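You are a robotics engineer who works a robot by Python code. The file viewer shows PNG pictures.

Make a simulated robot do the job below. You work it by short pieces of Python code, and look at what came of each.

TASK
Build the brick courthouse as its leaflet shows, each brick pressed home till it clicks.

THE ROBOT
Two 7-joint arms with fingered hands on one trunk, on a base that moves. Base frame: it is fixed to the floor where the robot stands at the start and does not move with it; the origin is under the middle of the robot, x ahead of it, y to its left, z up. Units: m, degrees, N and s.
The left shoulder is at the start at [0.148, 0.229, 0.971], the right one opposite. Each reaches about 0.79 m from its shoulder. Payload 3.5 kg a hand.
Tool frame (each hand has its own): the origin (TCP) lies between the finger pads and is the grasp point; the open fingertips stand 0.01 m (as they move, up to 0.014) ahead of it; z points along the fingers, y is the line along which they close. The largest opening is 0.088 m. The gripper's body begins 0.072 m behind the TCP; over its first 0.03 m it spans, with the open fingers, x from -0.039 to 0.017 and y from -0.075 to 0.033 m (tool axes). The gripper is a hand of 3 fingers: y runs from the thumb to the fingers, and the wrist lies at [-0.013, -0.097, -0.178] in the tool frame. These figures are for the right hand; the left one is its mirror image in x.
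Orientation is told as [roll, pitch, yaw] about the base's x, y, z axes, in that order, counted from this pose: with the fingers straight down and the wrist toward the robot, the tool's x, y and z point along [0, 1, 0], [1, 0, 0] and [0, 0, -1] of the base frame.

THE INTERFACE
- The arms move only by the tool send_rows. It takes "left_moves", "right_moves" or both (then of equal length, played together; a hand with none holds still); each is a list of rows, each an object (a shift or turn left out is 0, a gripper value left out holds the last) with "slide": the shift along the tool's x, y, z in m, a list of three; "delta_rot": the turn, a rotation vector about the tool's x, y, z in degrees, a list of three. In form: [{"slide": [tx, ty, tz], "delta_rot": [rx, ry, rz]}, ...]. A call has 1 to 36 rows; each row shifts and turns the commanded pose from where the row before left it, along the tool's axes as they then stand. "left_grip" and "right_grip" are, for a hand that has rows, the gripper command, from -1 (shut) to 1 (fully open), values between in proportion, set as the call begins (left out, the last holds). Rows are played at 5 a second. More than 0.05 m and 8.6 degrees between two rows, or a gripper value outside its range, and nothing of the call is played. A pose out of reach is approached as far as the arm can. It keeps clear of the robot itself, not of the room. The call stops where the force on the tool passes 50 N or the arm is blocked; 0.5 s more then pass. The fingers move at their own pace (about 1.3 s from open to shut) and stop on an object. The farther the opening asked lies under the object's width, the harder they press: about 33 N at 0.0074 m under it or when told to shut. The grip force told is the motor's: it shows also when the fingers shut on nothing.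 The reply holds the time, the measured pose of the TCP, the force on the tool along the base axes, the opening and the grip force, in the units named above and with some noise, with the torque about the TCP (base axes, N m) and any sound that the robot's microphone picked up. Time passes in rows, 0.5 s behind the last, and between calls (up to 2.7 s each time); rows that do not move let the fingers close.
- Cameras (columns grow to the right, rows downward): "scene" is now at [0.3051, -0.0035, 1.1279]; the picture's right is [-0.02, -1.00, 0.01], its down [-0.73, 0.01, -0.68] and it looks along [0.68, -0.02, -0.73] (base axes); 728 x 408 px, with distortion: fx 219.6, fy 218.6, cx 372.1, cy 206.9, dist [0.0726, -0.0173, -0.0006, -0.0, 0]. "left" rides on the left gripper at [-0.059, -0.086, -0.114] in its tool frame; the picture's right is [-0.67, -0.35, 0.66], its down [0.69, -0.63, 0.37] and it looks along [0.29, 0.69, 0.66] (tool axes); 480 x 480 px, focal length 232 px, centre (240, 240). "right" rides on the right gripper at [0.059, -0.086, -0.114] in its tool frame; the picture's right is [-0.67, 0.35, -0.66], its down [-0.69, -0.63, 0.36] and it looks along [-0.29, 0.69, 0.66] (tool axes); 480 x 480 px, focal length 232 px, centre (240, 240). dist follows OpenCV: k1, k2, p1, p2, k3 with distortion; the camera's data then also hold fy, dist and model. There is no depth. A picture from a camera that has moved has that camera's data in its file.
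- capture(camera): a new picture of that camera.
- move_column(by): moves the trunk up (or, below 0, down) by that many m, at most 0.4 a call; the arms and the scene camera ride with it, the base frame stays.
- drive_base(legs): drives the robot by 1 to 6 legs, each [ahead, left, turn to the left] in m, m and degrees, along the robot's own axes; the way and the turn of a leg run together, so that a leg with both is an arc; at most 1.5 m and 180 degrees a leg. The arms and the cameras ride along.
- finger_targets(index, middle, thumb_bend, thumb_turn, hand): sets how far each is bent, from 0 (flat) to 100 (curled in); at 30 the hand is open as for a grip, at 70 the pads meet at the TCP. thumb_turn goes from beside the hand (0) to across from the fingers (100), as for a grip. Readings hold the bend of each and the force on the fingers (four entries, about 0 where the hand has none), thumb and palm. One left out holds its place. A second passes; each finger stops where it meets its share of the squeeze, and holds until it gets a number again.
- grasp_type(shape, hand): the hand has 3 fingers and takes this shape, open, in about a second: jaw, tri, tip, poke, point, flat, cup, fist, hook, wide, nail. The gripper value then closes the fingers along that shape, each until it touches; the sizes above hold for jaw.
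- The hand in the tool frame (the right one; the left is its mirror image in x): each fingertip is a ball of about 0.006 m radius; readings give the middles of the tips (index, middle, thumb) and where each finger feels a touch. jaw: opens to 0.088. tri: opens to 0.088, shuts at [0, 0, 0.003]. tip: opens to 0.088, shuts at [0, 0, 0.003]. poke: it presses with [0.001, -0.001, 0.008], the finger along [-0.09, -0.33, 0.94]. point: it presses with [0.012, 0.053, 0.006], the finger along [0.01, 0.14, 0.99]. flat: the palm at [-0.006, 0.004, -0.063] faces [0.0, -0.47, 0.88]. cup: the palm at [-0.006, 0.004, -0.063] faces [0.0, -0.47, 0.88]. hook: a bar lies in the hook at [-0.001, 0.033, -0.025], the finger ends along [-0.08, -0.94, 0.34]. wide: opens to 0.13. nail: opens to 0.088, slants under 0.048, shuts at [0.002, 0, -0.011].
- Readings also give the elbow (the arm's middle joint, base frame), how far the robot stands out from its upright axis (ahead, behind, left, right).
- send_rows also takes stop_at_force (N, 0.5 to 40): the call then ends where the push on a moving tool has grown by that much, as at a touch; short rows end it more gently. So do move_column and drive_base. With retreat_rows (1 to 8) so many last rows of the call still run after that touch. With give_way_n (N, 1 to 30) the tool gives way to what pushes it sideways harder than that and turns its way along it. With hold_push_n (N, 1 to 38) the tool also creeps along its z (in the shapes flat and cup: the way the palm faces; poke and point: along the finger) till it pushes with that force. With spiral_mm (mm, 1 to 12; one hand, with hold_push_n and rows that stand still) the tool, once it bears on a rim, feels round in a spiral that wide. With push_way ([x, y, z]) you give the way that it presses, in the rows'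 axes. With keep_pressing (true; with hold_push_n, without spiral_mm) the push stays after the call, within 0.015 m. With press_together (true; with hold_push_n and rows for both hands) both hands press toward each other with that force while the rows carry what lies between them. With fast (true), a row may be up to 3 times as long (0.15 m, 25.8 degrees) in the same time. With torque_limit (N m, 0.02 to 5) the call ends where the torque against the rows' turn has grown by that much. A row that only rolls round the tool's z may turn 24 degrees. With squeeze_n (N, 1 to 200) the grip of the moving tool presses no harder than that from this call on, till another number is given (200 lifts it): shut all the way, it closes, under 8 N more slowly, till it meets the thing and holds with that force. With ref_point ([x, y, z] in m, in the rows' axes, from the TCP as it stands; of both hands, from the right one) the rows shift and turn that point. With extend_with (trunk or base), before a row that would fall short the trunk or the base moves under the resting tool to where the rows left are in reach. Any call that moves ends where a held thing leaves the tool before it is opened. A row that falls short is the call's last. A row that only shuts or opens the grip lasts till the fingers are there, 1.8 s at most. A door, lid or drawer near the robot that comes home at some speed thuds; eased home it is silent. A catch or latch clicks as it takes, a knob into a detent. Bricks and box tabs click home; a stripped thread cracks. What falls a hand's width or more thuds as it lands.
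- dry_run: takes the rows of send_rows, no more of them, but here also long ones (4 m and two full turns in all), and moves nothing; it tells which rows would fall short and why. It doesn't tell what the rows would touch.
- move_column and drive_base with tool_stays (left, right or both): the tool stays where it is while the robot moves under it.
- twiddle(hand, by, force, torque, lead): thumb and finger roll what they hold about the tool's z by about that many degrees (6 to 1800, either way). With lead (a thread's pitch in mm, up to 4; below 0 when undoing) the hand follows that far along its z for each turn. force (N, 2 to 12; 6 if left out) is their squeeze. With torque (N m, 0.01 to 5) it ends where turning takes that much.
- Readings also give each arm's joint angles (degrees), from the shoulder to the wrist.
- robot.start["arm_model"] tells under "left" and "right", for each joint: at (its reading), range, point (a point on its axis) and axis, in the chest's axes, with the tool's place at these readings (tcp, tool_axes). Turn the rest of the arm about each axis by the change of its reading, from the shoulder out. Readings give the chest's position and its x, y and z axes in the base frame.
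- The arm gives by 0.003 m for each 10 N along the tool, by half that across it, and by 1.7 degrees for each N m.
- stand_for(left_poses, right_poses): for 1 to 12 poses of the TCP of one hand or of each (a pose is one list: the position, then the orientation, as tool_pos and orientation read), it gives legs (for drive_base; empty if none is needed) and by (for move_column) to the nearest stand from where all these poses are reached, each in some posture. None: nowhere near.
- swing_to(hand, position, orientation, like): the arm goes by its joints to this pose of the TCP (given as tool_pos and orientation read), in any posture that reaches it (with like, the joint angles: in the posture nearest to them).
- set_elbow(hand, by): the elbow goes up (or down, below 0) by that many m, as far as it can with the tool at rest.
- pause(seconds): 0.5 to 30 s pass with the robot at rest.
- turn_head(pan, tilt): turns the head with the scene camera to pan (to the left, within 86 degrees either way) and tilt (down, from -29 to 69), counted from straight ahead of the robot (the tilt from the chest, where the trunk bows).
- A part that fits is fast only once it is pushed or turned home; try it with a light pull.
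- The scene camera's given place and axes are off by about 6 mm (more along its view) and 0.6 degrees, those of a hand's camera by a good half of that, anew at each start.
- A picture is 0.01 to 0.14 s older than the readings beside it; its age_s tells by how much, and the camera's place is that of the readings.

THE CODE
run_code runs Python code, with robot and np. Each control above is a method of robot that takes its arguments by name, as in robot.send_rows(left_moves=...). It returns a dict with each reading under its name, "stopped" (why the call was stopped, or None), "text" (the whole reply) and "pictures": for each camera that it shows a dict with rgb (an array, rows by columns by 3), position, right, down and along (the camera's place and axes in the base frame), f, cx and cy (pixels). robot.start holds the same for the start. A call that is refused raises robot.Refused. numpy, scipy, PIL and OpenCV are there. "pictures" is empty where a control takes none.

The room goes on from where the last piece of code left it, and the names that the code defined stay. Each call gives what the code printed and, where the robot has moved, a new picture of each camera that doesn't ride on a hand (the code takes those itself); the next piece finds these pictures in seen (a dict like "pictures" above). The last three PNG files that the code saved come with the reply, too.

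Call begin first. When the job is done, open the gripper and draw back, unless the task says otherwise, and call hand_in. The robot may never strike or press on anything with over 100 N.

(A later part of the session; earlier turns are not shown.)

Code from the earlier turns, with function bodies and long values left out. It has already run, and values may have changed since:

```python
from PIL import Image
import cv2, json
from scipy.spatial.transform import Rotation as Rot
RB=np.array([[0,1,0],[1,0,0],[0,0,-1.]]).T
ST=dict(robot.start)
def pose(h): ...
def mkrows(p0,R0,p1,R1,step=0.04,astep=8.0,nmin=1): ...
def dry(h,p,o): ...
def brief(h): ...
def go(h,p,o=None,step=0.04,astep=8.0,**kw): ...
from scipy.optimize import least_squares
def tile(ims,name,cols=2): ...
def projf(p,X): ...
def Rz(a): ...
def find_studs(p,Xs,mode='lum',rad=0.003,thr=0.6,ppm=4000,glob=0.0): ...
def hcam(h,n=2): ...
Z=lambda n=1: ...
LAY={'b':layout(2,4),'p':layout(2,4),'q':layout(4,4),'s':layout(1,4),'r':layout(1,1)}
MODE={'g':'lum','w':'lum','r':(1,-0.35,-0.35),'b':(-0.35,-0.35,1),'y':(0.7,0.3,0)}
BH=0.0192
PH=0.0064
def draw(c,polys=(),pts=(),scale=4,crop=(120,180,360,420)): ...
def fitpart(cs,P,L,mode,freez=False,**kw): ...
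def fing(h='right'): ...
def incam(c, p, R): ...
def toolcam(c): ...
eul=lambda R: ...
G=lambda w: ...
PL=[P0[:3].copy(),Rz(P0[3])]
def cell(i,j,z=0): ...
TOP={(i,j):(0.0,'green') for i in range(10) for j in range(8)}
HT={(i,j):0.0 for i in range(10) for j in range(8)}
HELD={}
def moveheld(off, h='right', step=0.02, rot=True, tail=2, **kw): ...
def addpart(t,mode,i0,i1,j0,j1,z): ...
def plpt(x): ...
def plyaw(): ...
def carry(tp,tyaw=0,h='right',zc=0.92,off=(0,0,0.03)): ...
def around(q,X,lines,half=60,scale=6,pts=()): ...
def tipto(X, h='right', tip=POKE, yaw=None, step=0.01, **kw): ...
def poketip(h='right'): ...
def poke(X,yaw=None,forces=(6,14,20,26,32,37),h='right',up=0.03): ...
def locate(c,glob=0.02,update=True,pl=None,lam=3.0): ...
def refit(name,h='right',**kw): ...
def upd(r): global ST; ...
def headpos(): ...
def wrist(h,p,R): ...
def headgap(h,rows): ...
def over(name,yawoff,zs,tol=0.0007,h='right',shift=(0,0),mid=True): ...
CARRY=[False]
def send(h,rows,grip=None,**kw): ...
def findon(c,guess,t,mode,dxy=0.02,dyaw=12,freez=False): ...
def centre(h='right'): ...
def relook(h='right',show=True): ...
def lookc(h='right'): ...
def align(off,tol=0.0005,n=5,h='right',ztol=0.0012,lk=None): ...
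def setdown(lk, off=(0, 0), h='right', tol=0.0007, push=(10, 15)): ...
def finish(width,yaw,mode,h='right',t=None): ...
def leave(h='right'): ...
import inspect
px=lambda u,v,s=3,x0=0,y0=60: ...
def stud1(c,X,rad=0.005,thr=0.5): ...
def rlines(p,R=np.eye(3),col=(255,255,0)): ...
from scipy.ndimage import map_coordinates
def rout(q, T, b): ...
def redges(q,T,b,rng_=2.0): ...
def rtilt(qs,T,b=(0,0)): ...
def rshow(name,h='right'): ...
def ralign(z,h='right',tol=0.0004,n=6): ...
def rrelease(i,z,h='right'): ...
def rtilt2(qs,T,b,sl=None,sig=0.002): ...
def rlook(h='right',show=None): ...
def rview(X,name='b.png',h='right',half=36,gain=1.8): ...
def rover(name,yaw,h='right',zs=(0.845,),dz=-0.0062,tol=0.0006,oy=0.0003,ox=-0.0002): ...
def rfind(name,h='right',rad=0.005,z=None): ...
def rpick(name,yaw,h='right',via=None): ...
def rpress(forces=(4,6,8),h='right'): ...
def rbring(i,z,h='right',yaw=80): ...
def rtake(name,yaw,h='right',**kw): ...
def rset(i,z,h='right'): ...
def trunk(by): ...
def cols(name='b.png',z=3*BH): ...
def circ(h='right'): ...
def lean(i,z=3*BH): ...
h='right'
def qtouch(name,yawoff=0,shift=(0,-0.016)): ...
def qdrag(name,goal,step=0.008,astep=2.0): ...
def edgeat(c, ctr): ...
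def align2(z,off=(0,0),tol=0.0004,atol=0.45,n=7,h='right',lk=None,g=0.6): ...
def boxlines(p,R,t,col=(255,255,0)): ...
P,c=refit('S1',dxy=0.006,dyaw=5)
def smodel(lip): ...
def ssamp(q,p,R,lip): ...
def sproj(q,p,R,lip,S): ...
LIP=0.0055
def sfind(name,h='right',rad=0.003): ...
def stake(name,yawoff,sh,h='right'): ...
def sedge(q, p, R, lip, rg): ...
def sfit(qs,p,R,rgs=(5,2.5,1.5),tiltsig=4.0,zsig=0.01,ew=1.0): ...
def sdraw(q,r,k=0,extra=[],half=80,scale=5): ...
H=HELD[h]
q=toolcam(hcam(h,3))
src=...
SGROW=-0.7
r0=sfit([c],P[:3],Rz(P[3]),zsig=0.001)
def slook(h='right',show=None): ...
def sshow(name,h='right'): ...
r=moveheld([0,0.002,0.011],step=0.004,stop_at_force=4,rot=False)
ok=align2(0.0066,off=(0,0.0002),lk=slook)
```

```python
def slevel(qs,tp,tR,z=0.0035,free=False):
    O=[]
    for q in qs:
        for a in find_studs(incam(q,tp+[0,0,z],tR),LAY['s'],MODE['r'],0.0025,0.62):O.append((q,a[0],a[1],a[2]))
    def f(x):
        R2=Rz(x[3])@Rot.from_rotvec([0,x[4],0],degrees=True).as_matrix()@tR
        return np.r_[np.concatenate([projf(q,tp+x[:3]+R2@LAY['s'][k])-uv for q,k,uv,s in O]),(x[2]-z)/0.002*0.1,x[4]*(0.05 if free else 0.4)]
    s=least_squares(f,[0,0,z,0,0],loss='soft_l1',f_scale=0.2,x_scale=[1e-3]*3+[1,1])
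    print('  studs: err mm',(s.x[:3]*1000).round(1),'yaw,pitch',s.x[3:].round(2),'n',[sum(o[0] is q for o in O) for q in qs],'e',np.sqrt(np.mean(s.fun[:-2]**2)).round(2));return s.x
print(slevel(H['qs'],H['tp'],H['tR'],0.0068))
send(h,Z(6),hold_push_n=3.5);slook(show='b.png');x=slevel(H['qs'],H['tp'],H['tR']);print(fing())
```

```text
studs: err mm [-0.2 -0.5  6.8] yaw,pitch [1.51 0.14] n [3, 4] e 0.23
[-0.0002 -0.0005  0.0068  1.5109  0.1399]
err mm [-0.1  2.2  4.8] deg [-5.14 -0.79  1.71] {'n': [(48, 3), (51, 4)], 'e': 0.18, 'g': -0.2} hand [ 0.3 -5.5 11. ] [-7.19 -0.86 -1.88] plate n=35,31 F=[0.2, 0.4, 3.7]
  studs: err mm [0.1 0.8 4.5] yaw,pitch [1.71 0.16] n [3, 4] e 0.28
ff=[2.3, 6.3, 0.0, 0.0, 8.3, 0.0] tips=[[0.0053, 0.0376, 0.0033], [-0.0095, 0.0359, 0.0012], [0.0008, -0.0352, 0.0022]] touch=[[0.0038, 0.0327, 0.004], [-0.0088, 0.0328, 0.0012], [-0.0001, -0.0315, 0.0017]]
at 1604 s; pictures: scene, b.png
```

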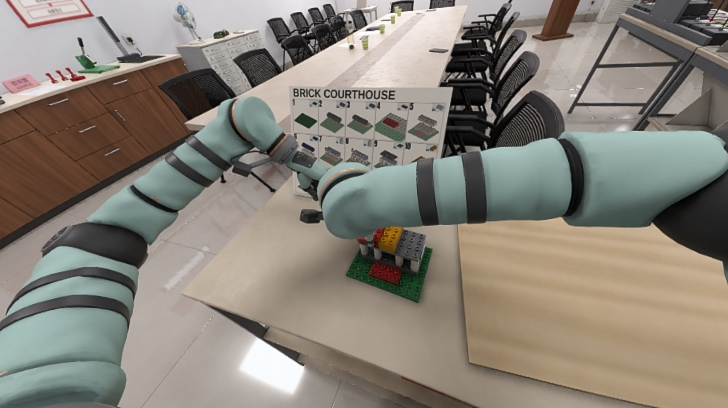

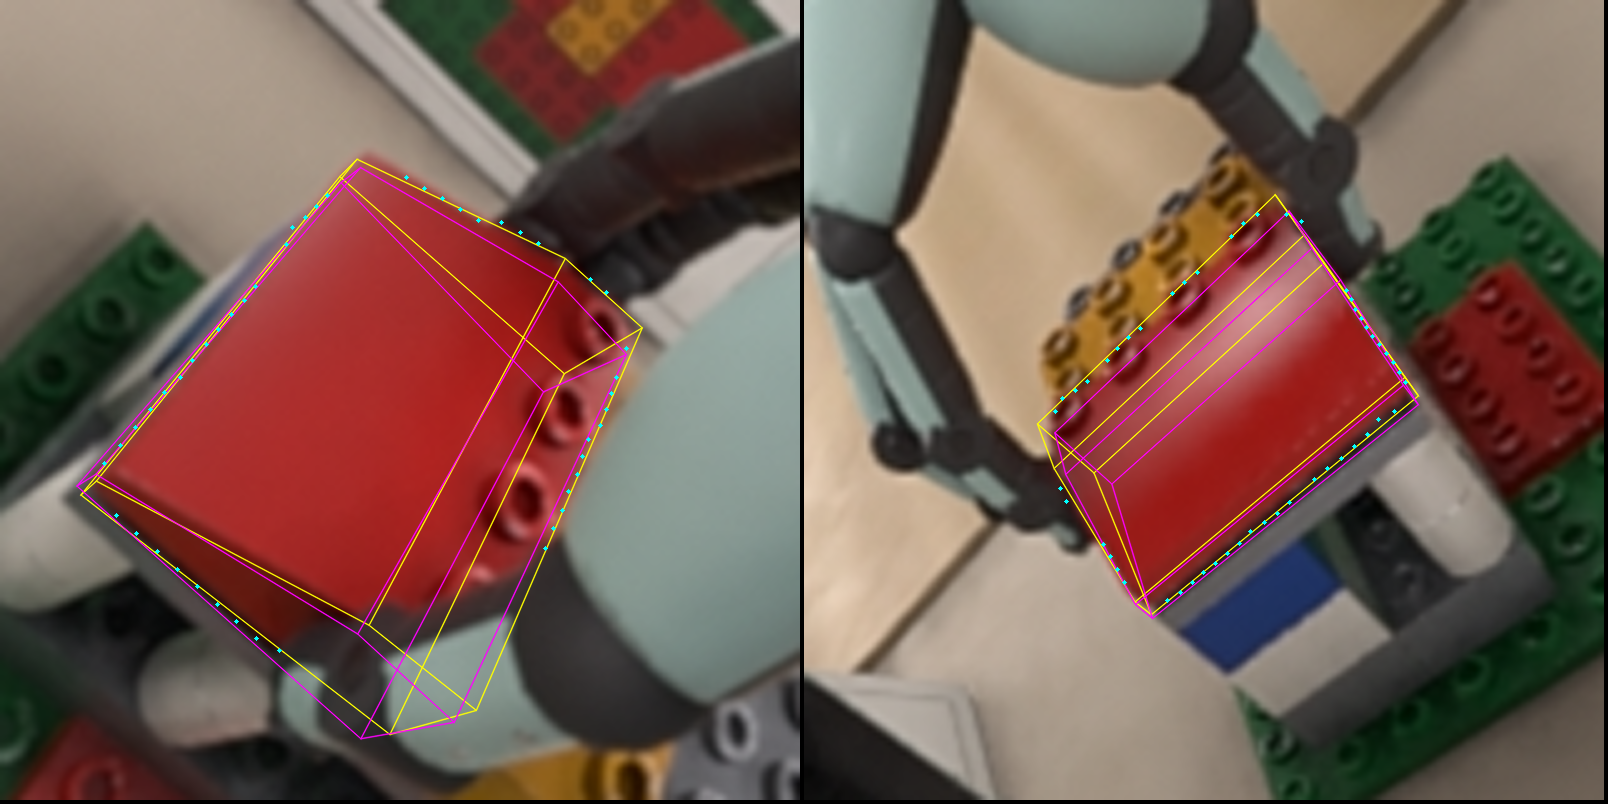

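```python
def slook2(h='right',z=None):
    H=HELD[h];c=hcam(h,3);cl=hcam('left',3);pl=locate(c);pll=locate(cl,update=False);qs=[incam(c,*pl[:2]),incam(cl,*pll[:2])]
    U=c['R']@RB.T;g=pl[1].T@(c['tp']+U@H['p']-pl[0])-H['tp']
    x=slevel(qs,H['tp']+[g[0],g[1],0],H['tR'],g[2]);x[:2]+=g[:2]
    pp=H['tp']+x[:3];Rp=Rz(x[3])@H['tR'];H.update(c=c,pl=pl,pp=pp,Rp=Rp,pb=pl[0]+pl[1]@pp,Rb=pl[1]@Rp,qs=qs,r=(pp,Rp,None,[([],[]),([],[])]));H['p']=U.T@(H['pb']-c['tp'])
    print('err mm',(x[:3]*1000).round(1),'yaw',round(x[3],2),'hand',(H['p']*1000).round(1),ST[h+'_ft_force'],ST[h+'_orientation']);return x[:3],np.array([0,0,x[3]])
H['p']=np.array([0.0005,-0.007,0.0102])
send(h,[{'slide':[0,0,-0.0012]}]*2+Z(2));slook2()
ok=align2(0.006,off=(0,0.0001),lk=slook2,atol=0.5);print(ok)
send(h,Z(6),hold_push_n=3.5);slook2();sshow('b.png')
```

```text
studs: err mm [ 0.4 -0.8  4.6] yaw,pitch [1.86 0.16] n [3, 4] e 0.22
err mm [0.4 0.4 4.6] yaw 1.86 hand [ 0.8 -7.9  9.7] [0.3, -0.1, 0.9] [1.9, 0.1, 11.0]
  studs: err mm [ 0.  -0.   4.5] yaw,pitch [1.88 0.17] n [3, 4] e 0.21
err mm [0.4 0.4 4.5] yaw 1.88 hand [ 0.9 -7.9  9.7] [0.3, -0.1, 0.9] [1.9, 0.1, 11.0]
  studs: err mm [-0.  -0.1  4.9] yaw,pitch [-0.06  0.2 ] n [3, 4] e 0.24
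err mm [-0.1  0.   4.9] yaw -0.06 hand [ 0.8 -7.9  9.4] [0.1, -0.3, 0.0] [2.4, 0.4, 9.5]
True
  studs: err mm [0.1 1.  4.2] yaw,pitch [-0.24  0.01] n [3, 4] e 0.27
err mm [-0.1  1.2  4.2] yaw -0.24 hand [ 1.  -6.9 10.1] [-0.3, 0.5, 4.8] [2.4, 0.3, 9.5]
at 1607 s; pictures: scene, b.png
```

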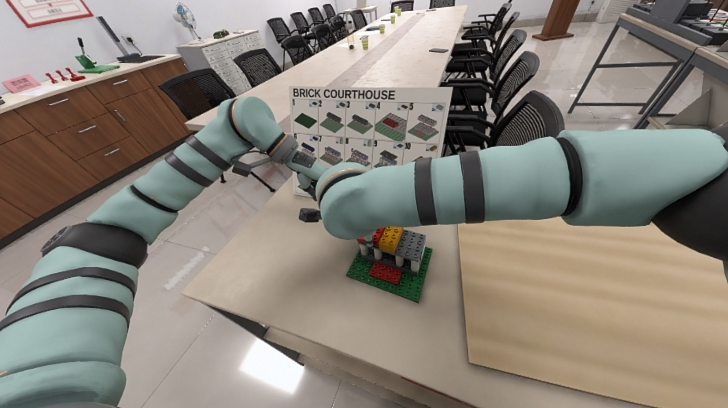

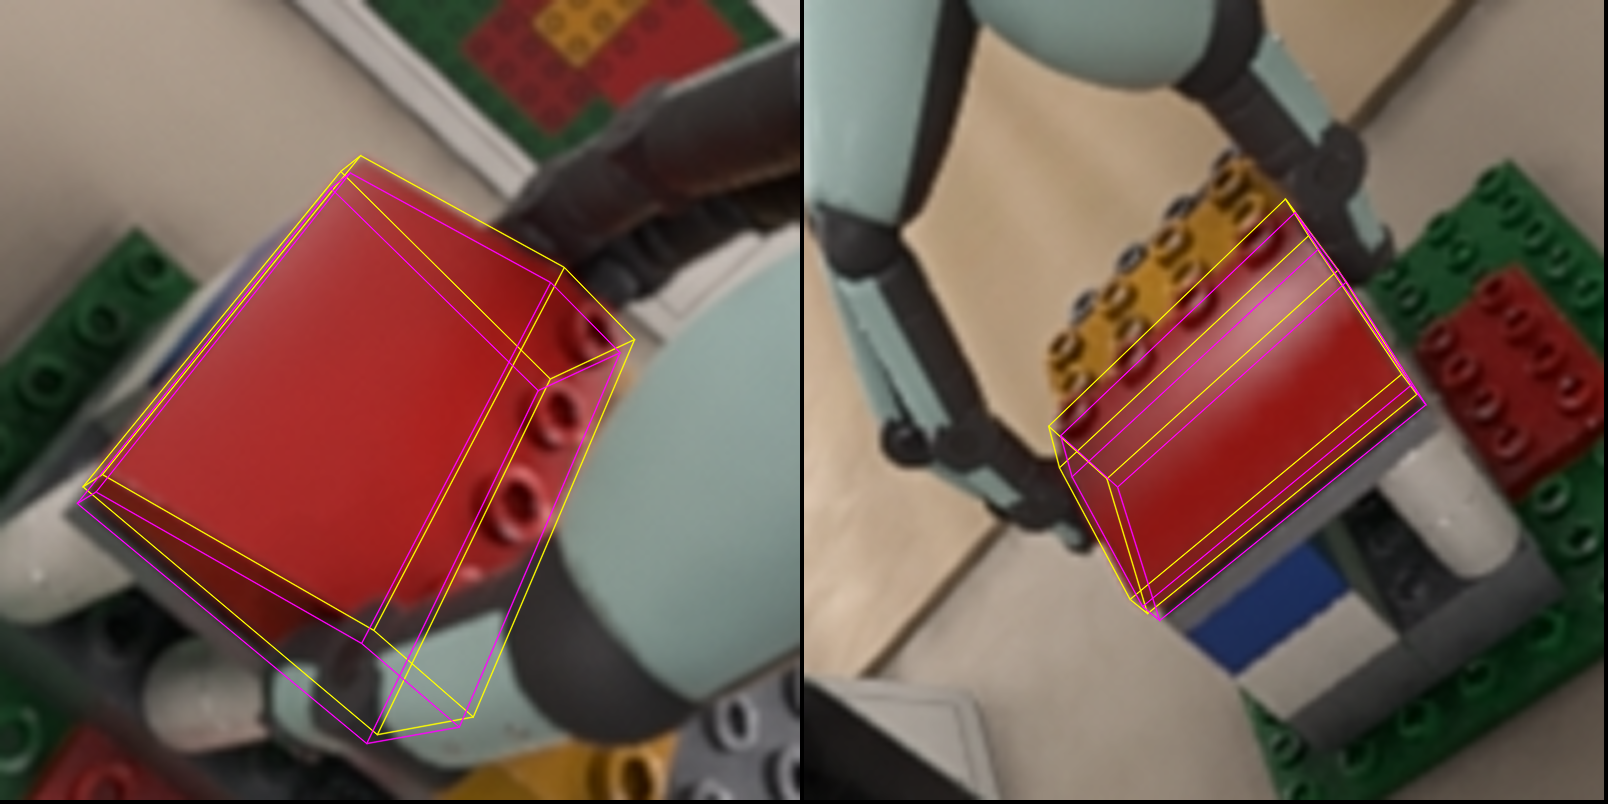

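```python
def slide_in(h='right',n=4,f=2.5,tol=0.0004):
    H=HELD[h]
    for k in range(n):
        e=H['pp']-H['tp'];d=-e*[1,1,0]
        if np.abs(d).max()<tol:break
        d=H['c']['R'].T@H['pl'][1]@d*0.85
        send(h,[{'slide':(d/3).tolist()}]*3+Z(3),hold_push_n=f);slook2(h)
slide_in();sshow('b.png');print(fing())
```

```text
studs: err mm [-0.4  0.1  4.5] yaw,pitch [-0.41  0.01] n [3, 4] e 0.22
err mm [-0.4  0.7  4.5] yaw -0.41 hand [ 0.6 -6.8 10.2] [0.0, 1.1, 1.9] [2.4, 0.4, 9.5]
  studs: err mm [ 0.2 -0.2  3.6] yaw,pitch [-0.    0.11] n [3, 4] e 0.28
err mm [ 0.1 -0.2  3.6] yaw -0.0 hand [ 0.8 -7.   9.8] [0.0, -0.6, 0.8] [2.3, 0.5, 9.5]
ff=[2.0, 5.8, 0.0, 0.0, 8.4, 0.1] tips=[[0.0053, 0.0376, 0.0033], [-0.0102, 0.0362, 0.0032], [0.0009, -0.0348, 0.002]] touch=[[0.0055, 0.0326, 0.0036], [-0.0088, 0.0333, 0.0041], [-0.0001, -0.0305, 0.0029]]
at 1610 s; pictures: scene, b.png
```

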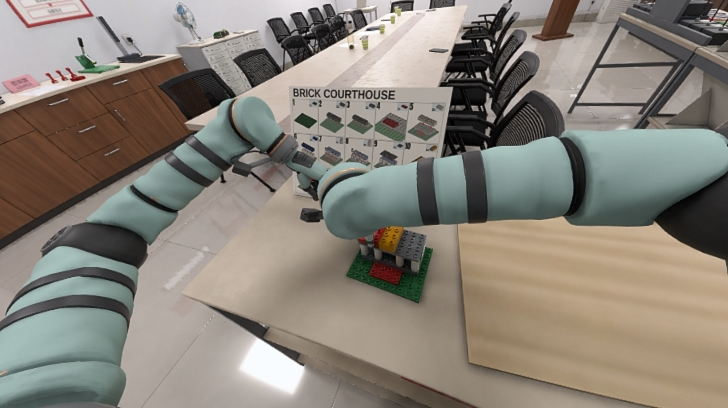

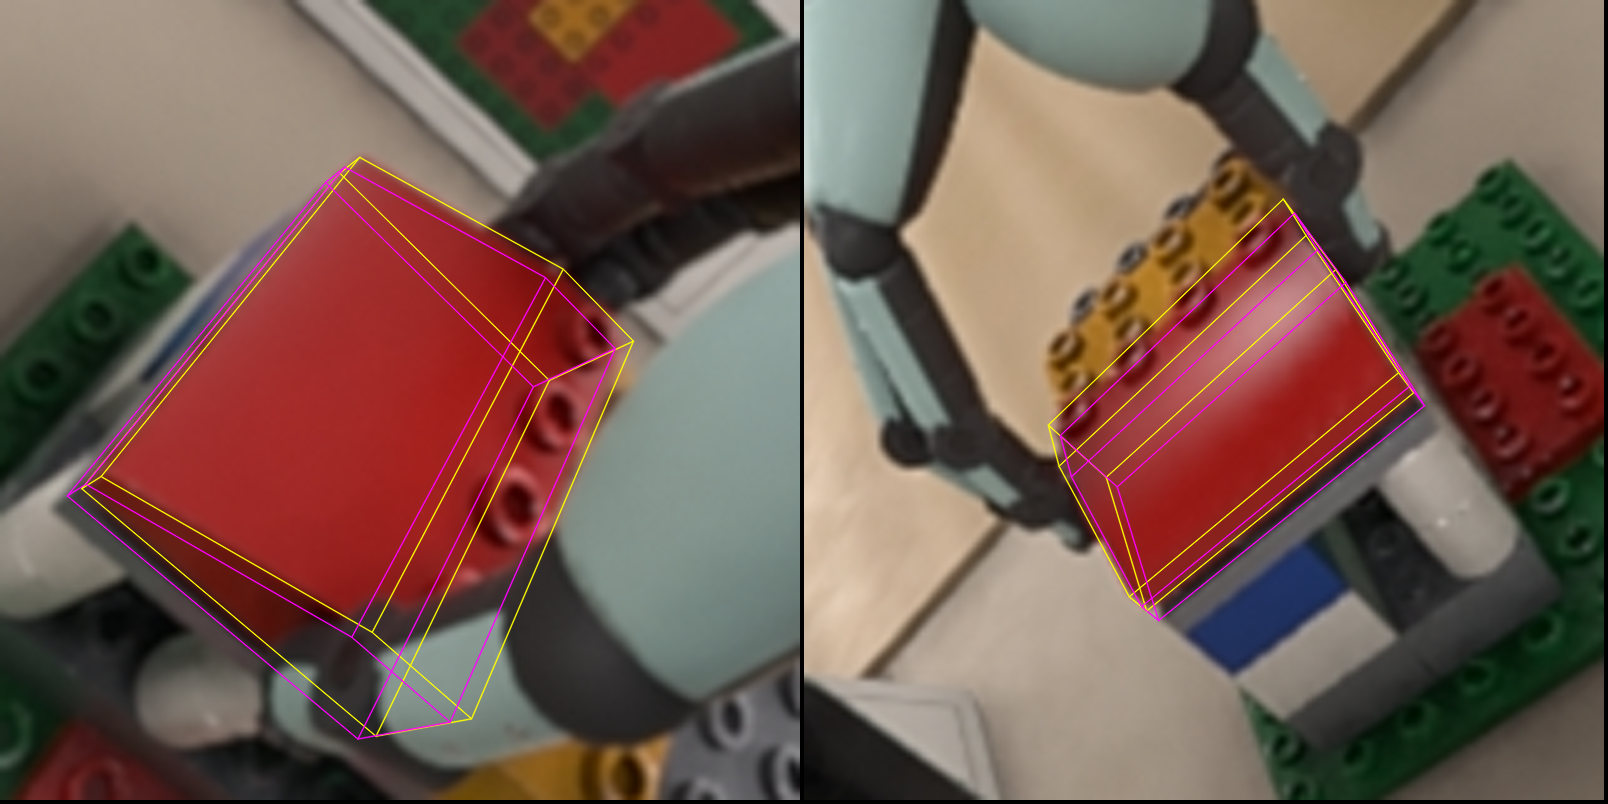

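```python
send(h,Z(6),hold_push_n=7);slook2();send(h,Z(4),hold_push_n=2.5)
CARRY[0]=False
for w in(0.0575,0.061,0.0645,0.068,0.078): send(h,Z(1),grip=G(w))
send(h,Z(1)+[{'slide':[0,0,-0.006]}]*2+[{'slide':[0,0,-0.01]}]*3+Z(1))
def sseat(tp,tR,z,name='b.png'):
    c=hcam('right',3);cl=hcam('left',3);pl=locate(c);pll=locate(cl,update=False);qs=[incam(c,*pl[:2]),incam(cl,*pll[:2])]
    x=slevel(qs,tp,tR,z,free=True);print('  plate',PL[0],plyaw())
    ims=[around(q,tp+tR@[-0.015,0,-0.012],L,60,7) for L in(boxlines(tp,tR,'s',(255,255,0)),[]) for q in qs];tile(ims,name);return x,qs
tp,tR=H['tp'],H['tR'];x,qs=sseat(tp,tR,0.003)
```

```text
studs: err mm [-0.1 -0.3  3.4] yaw,pitch [-0.24  0.17] n [3, 4] e 0.27
err mm [ 0.1 -0.1  3.4] yaw -0.24 hand [ 0.8 -7.3 10.8] [-0.4, -1.2, 6.4] [2.3, 0.2, 9.5]
  studs: err mm [ 0.1 -0.5  3.3] yaw,pitch [ 0.13 -0.01] n [4, 4] e 0.24
  plate [0.5789 0.0284 0.811 ] 7.49
at 1616 s; pictures: scene, b.png
```

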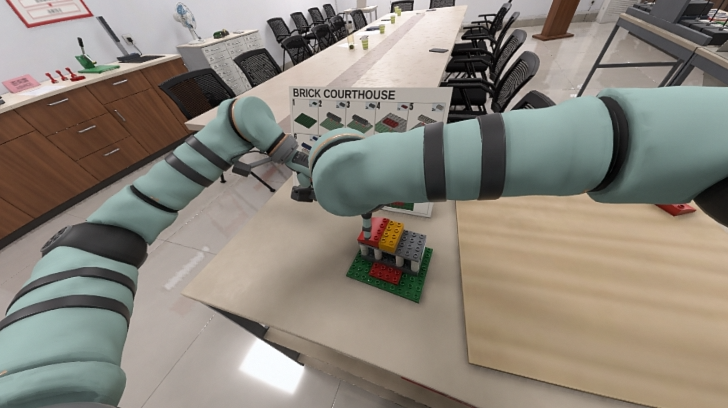

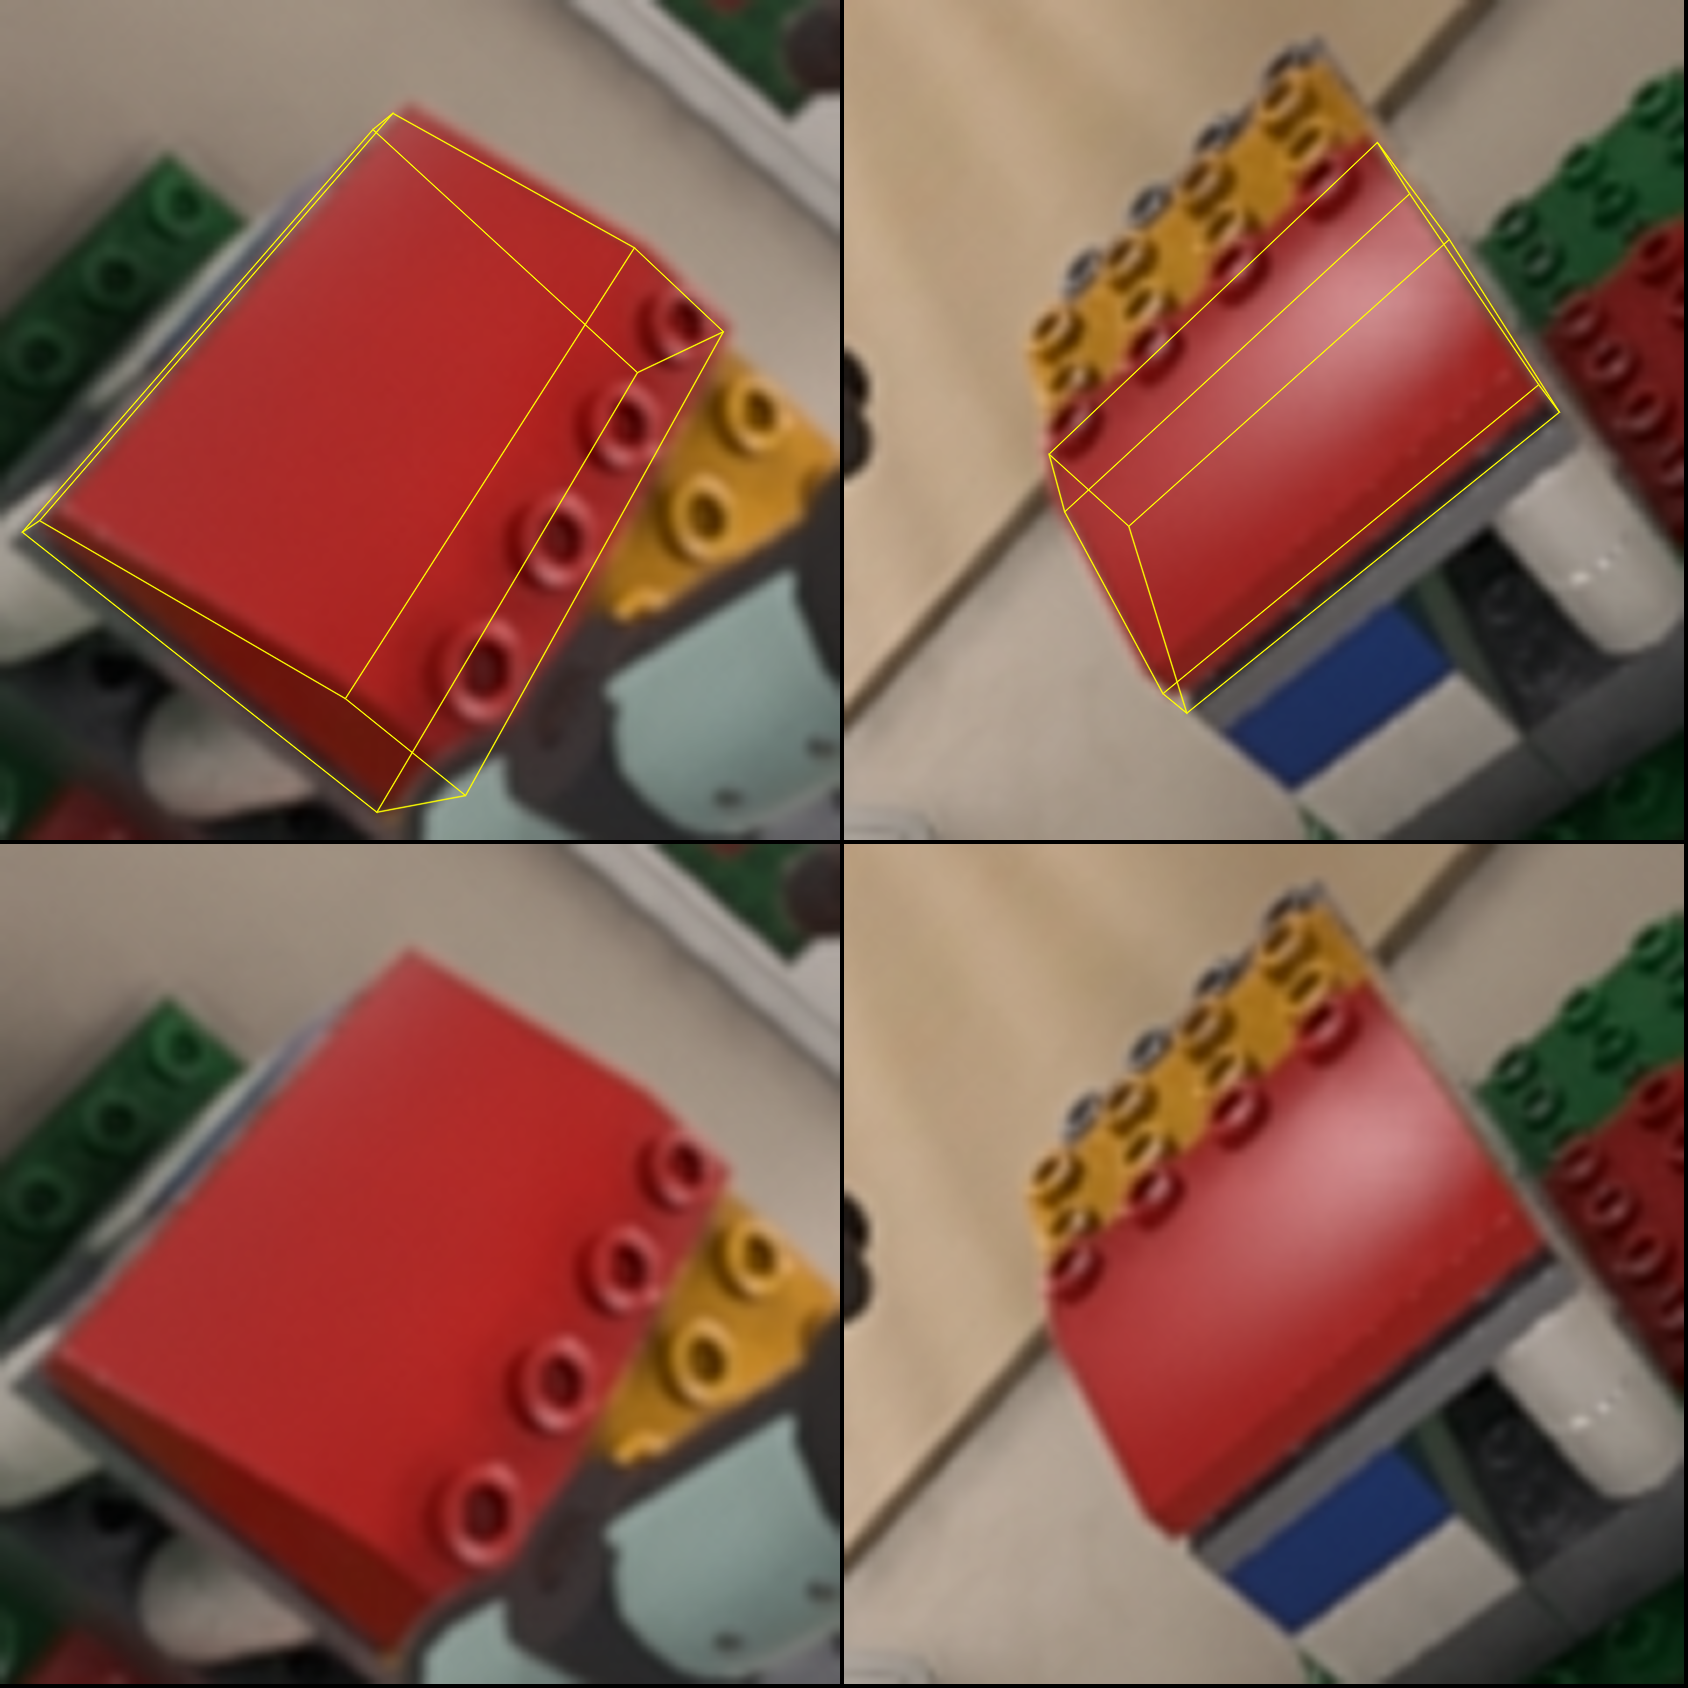

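```python
upd(robot.grasp_type(shape='poke',hand=h))
X=cell(1.85,4.5,4*BH+PH-0.0035)
tipto(X+[0,0,0.02],h,poketip(),yaw=5,step=0.02)
ok=poke(X,yaw=5,forces=(6,14,20,26,32,37))
send(h,[{'slide':[0,0,-0.01]}]*2+Z(1))
x,qs=sseat(tp,tR,0.001)
```

```text
over [-0.  -0.4  4. ]
6 [0.5897, 0.0699, 0.8993] [1.5, 2.1, 7.2] [6.9, 0.1, 0.0, 0.1, 0.1, 0.0] [[-0.0028, 0.0029, 0.0085], None, None]
14 [0.5905, 0.07, 0.8973] [2.7, 2.3, 12.0] [12.1, 0.0, 0.1, 0.0, 0.1, 0.0] [[-0.0017, 0.0003, 0.007], None, None]
20 [0.5901, 0.0705, 0.8972] [-0.1, 2.0, 18.3] [17.5, 0.0, 0.0, 0.0, 0.0, 0.0] [[-0.0024, 0.0001, 0.0068], None, None]
26 [0.5897, 0.0705, 0.8962] [1.6, 3.0, 26.9] [26.3, 0.0, 0.0, 0.0, 0.0, 0.0] [[-0.0029, 0.0025, 0.008], None, None]
   >> heard: click
32 [0.5924, 0.0704, 0.8943] [6.0, 5.5, 32.9] [32.1, 0.0, 0.0, 0.0, 0.0, 0.0] [[-0.0014, -0.0013, 0.0072], None, None]
click [ 1.3  0.6 -2.4]
  studs: err mm [ 0.1 -0.5 -0.3] yaw,pitch [-0.62  0.38] n [3, 4] e 0.07
  plate [0.5777 0.0262 0.8101] 7.56
at 1631 s; pictures: scene, b.png
```

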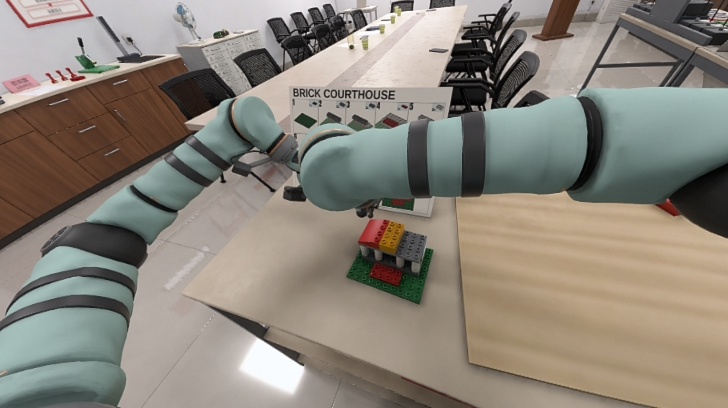

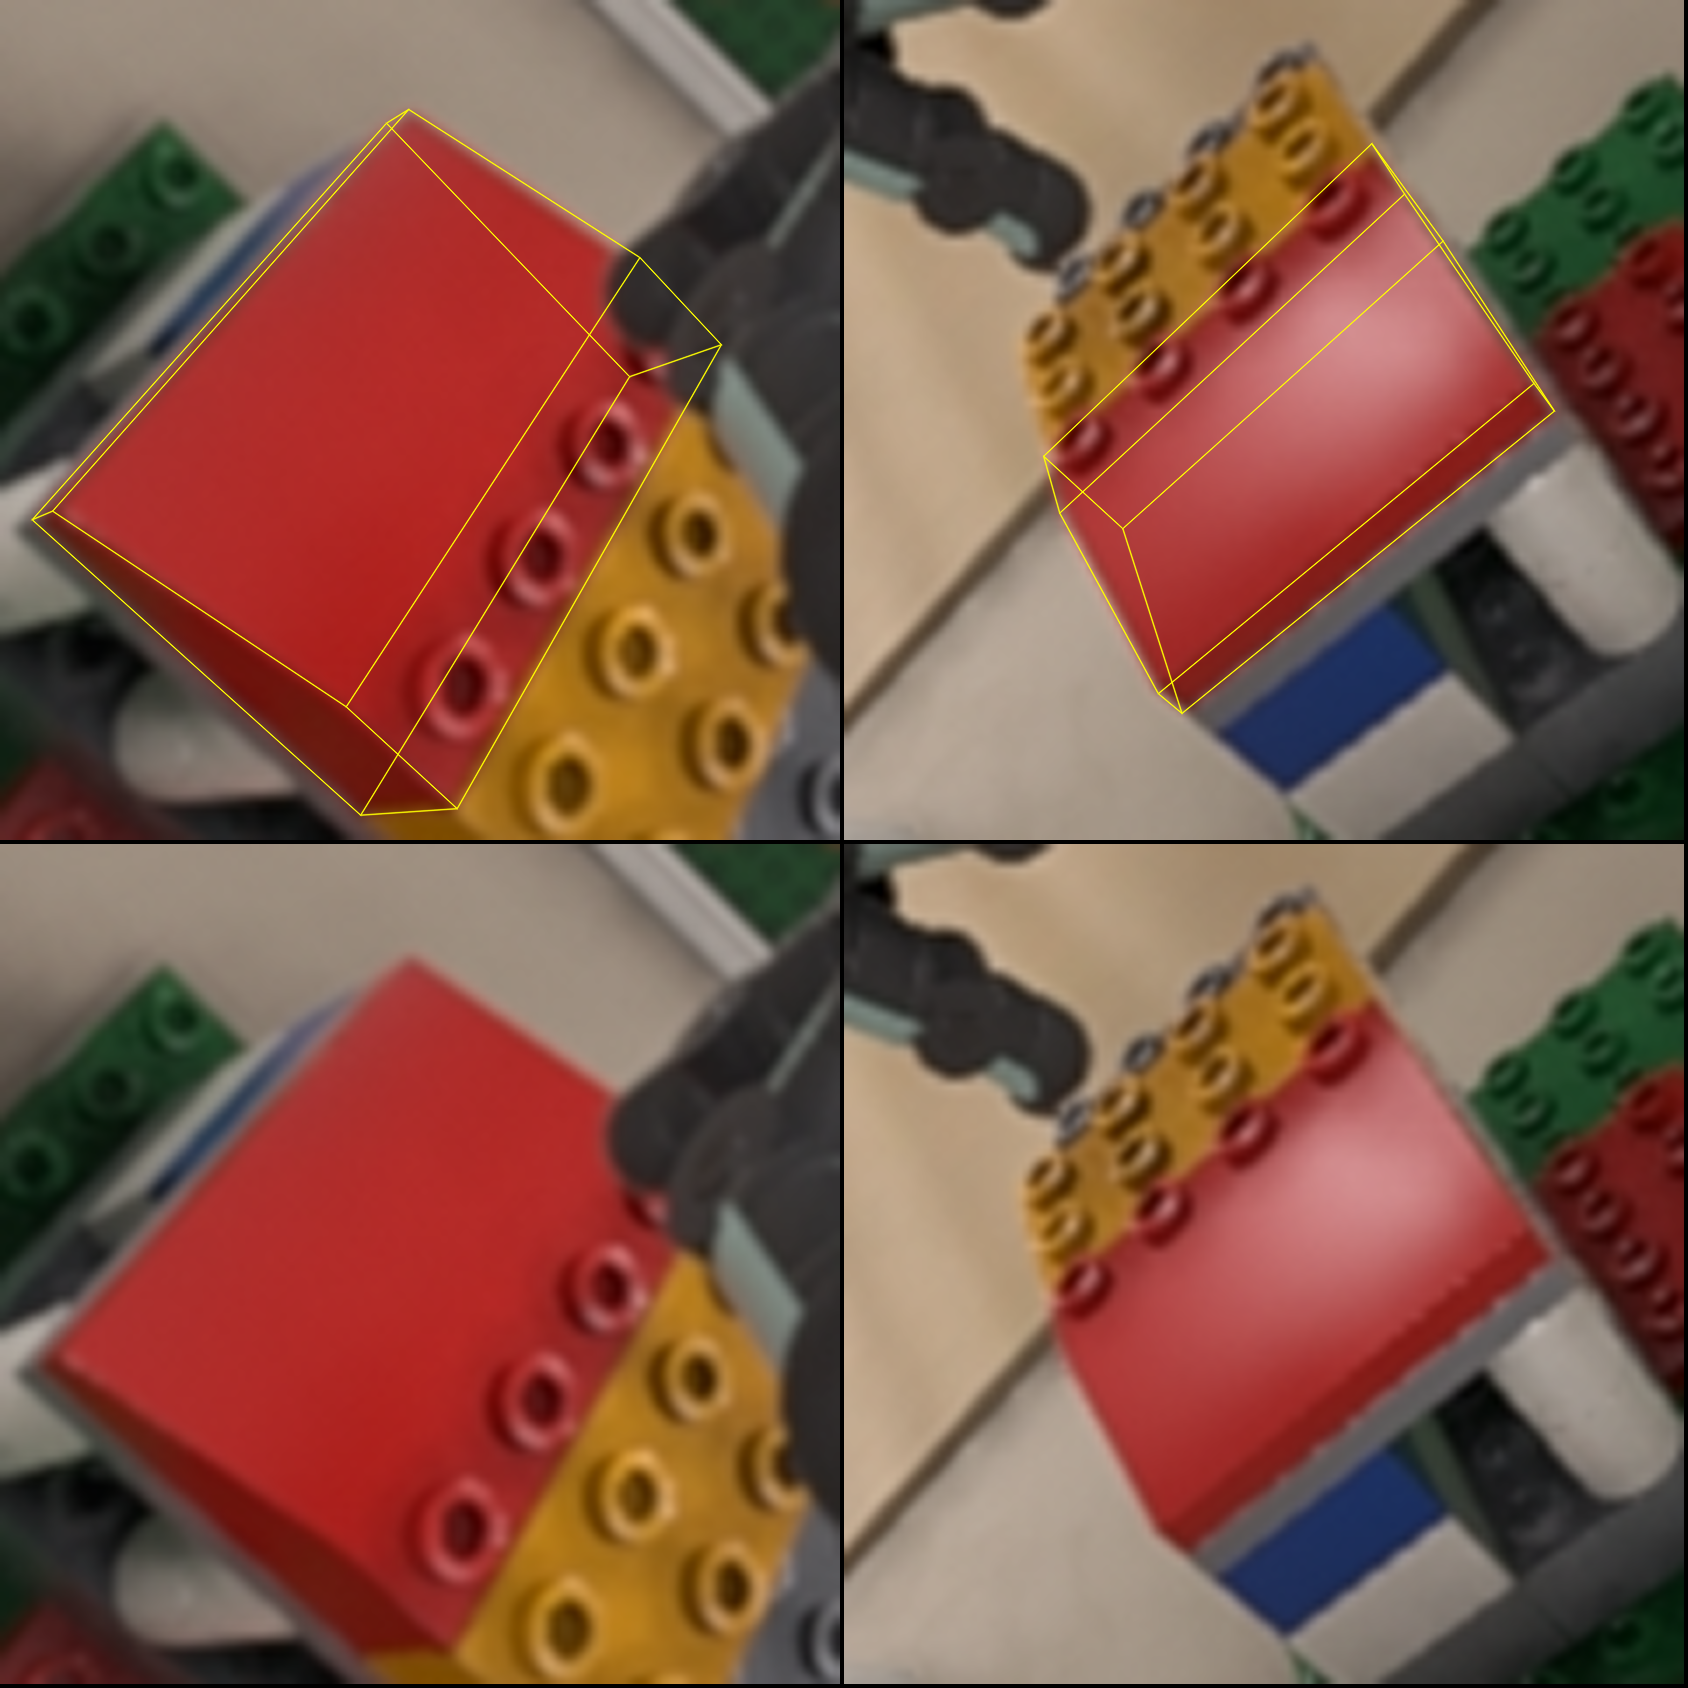

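```python
addpart('s',MODE['r'],3,3,3,6,4*BH+PH)
for i,z in((1,3*BH+PH+0.009),(2,3*BH+PH+0.016)):
    for j in range(3,7):TOP[i,j]=None;HT[i,j]=z
leave()
p,R=pose(h);go(h,[p[0],p[1],0.965]);go(h,[0.70,-0.10,0.965],[0,0,25]);go(h,[0.80,-0.30,0.95],[0,0,35])
go('left',[0.57,0.24,0.94],[0,0,-50],step=0.025)
trunk(-0.11)
for z in(0.822,0.87,0.91):print(z,dry(h,[0.9932,-0.445,z],[0,0,41.5]).split('\n')[0])
```

```text
trunk None [0.256, -0.1687, 0.9182] [0.7992, -0.2986, 0.9492] [0.57, 0.239, 0.9428]
0.822 every row is in reach
0.87 right hand would fall short: row 7 (row 7: the arm is stretched; short by 0.006 m and 0.0 degrees; no clear posture reaches the last pose from here; it does with the base 0.1 m ahead and 0.0 to the left; it does with the tool turned by [-1.0, -15.0, 0.0] degrees about the base axes; with extend_with the robot looks for a place from which the rows are in reach)
0.91 right hand would fall short: row 7 (row 7: the arm is stretched; short by 0.017 m and 0.0 degrees; no clear posture reaches the last pose from here; it does with the base 0.1 m ahead and 0.0 to the left; it does with the tool turned by [-2.0, -30.0, 0.0] degrees about the base axes; with extend_with the robot looks for a place from which the rows are in reach)
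at 1641 s; pictures: scene
```

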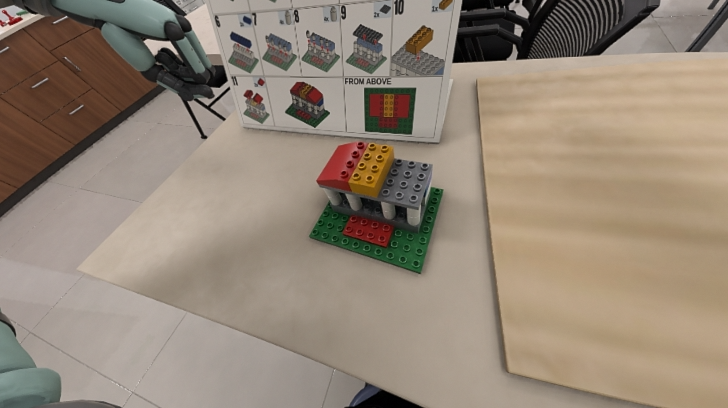

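```python
upd(robot.grasp_type(shape='tip',hand=h))
for y in(25,30,35):print(y,dry(h,[0.9886,-0.4397,0.855],[0,0,y]).split('\n')[0][:90])
go(h,[0.93,-0.41,0.89],[0,0,30],step=0.03,grip=G(0.02));go(h,[0.975,-0.44,0.86],step=0.015);send(h,Z(2));print(brief(h))
P,c=sfind('S2',rad=0.006)
Image.fromarray(draw(c,boxlines(P[:3],Rz(P[3]),'s'),scale=4,crop=(120,140,360,380))).save('b.png')
```

```text
25 every row is in reach
30 every row is in reach
35 every row is in reach
right p=[ 0.9751 -0.4408  0.8592] o=[0.1, 0.1, 29.8] F=[-0.4, -0.1, 0.1] M=[0.02, -0.01, 0.01] open=0.0191 gf=0.1 j=[104.3, 72.5, -47.6, 50.3, 115.1, -88.3, 9.8] stop=None
S2 [  0.992   -0.4393   0.8305 131.5   ] 2 [ 0.9751 -0.4408  0.8592]
at 1646 s; pictures: scene, b.png
```

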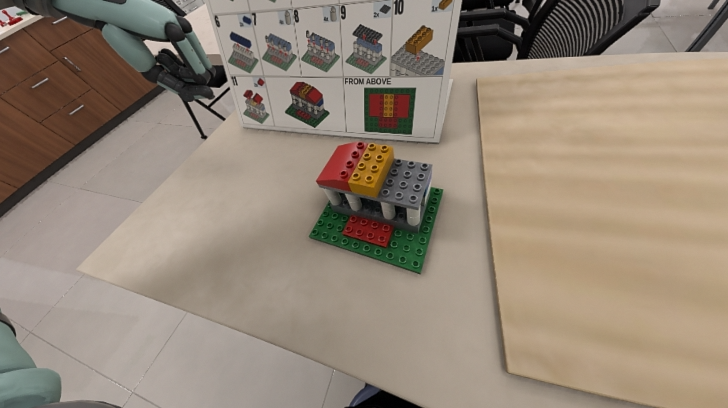

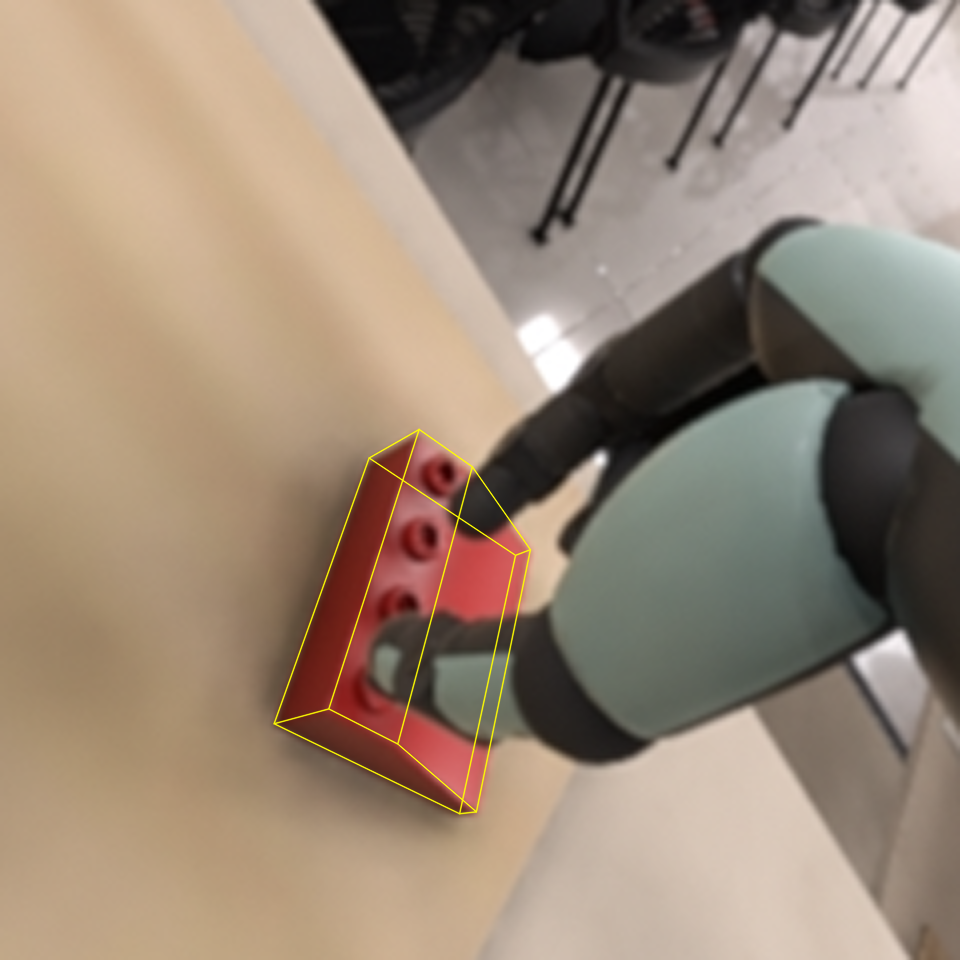

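```python
T=P[:2]+Rz(P[3])[:2,:2]@[-0.015,0];print(T,dry(h,[*T,0.84],[0,0,33]).split('\n')[0][:100],'|',dry(h,[*T,0.85],[0,0,30]).split('\n')[0][:100])
go(h,[T[0]-0.006,T[1]-0.003,0.846],[0,0,33],step=0.006);send(h,Z(2))
send(h,Z(8),hold_push_n=3.5);print(brief(h),fing())
p,R=pose(h);D=Rz(-22);g=np.array([0.87,-0.37,P[2]]);p1=g+D@(p-P[:3]);send(h,mkrows(p,R,p1,D@R,0.006,1.5)+Z(2),hold_push_n=3.5);print(brief(h),fing())
send(h,[{'slide':[0,0,-0.003]}]*4+[{'slide':[0,0,-0.01]}]*3+Z(1))
c=hcam(h,3);r=fitpart([c],[*g,P[3]-22],LAY['s'],MODE['r'],dxy=0.007,dyaw=15);print(r)
Pn=r[0] if r[0] is not None else np.r_[g,P[3]-22]
Image.fromarray(draw(c,boxlines(Pn[:3],Rz(Pn[3]),'s'),scale=4,crop=(80,170,320,410))).save('b.png')
```

```text
[ 1.0019 -0.4505] every row is in reach | every row is in reach
right p=[ 0.9951 -0.4525  0.8377] o=[0.0, -0.1, 32.8] F=[-0.7, 0.1, 3.3] M=[-0.04, 0.06, 0.03] open=0.0192 gf=0.0 j=[105.9, 66.3, -45.8, 35.6, 114.9, -88.1, -3.0] stop=None ff=[0.0, 0.0, 0.0, 0.1, 3.4, 0.1] tips=[[-0.0003, 0.0156, 0.0042], [-0.0081, -0.0031, -0.0397], [-0.0014, -0.0163, 0.0015]] touch=[None, None, [0.0025, -0.0193, 0.0108]]
right p=[ 0.8668 -0.3841  0.8383] o=[0.0, 0.1, 11.0] F=[1.0, -0.7, 3.4] M=[0.02, 0.07, -0.03] open=0.0196 gf=0.0 j=[95.8, 90.2, -51.4, 100.1, 102.2, -84.7, 63.4] stop=None ff=[0.0, 0.1, 0.1, 0.1, 3.4, 0.0] tips=[[-0.0003, 0.0156, 0.0042], [-0.0081, -0.0031, -0.0397], [0.0006, -0.0174, 0.0013]] touch=[None, None, [0.0027, -0.0187, 0.0085]]
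(array([  0.8649,  -0.3678,   0.8305, 119.8996]), [4], 0.07748619506708232)
at 1659 s; pictures: scene, b.png
```

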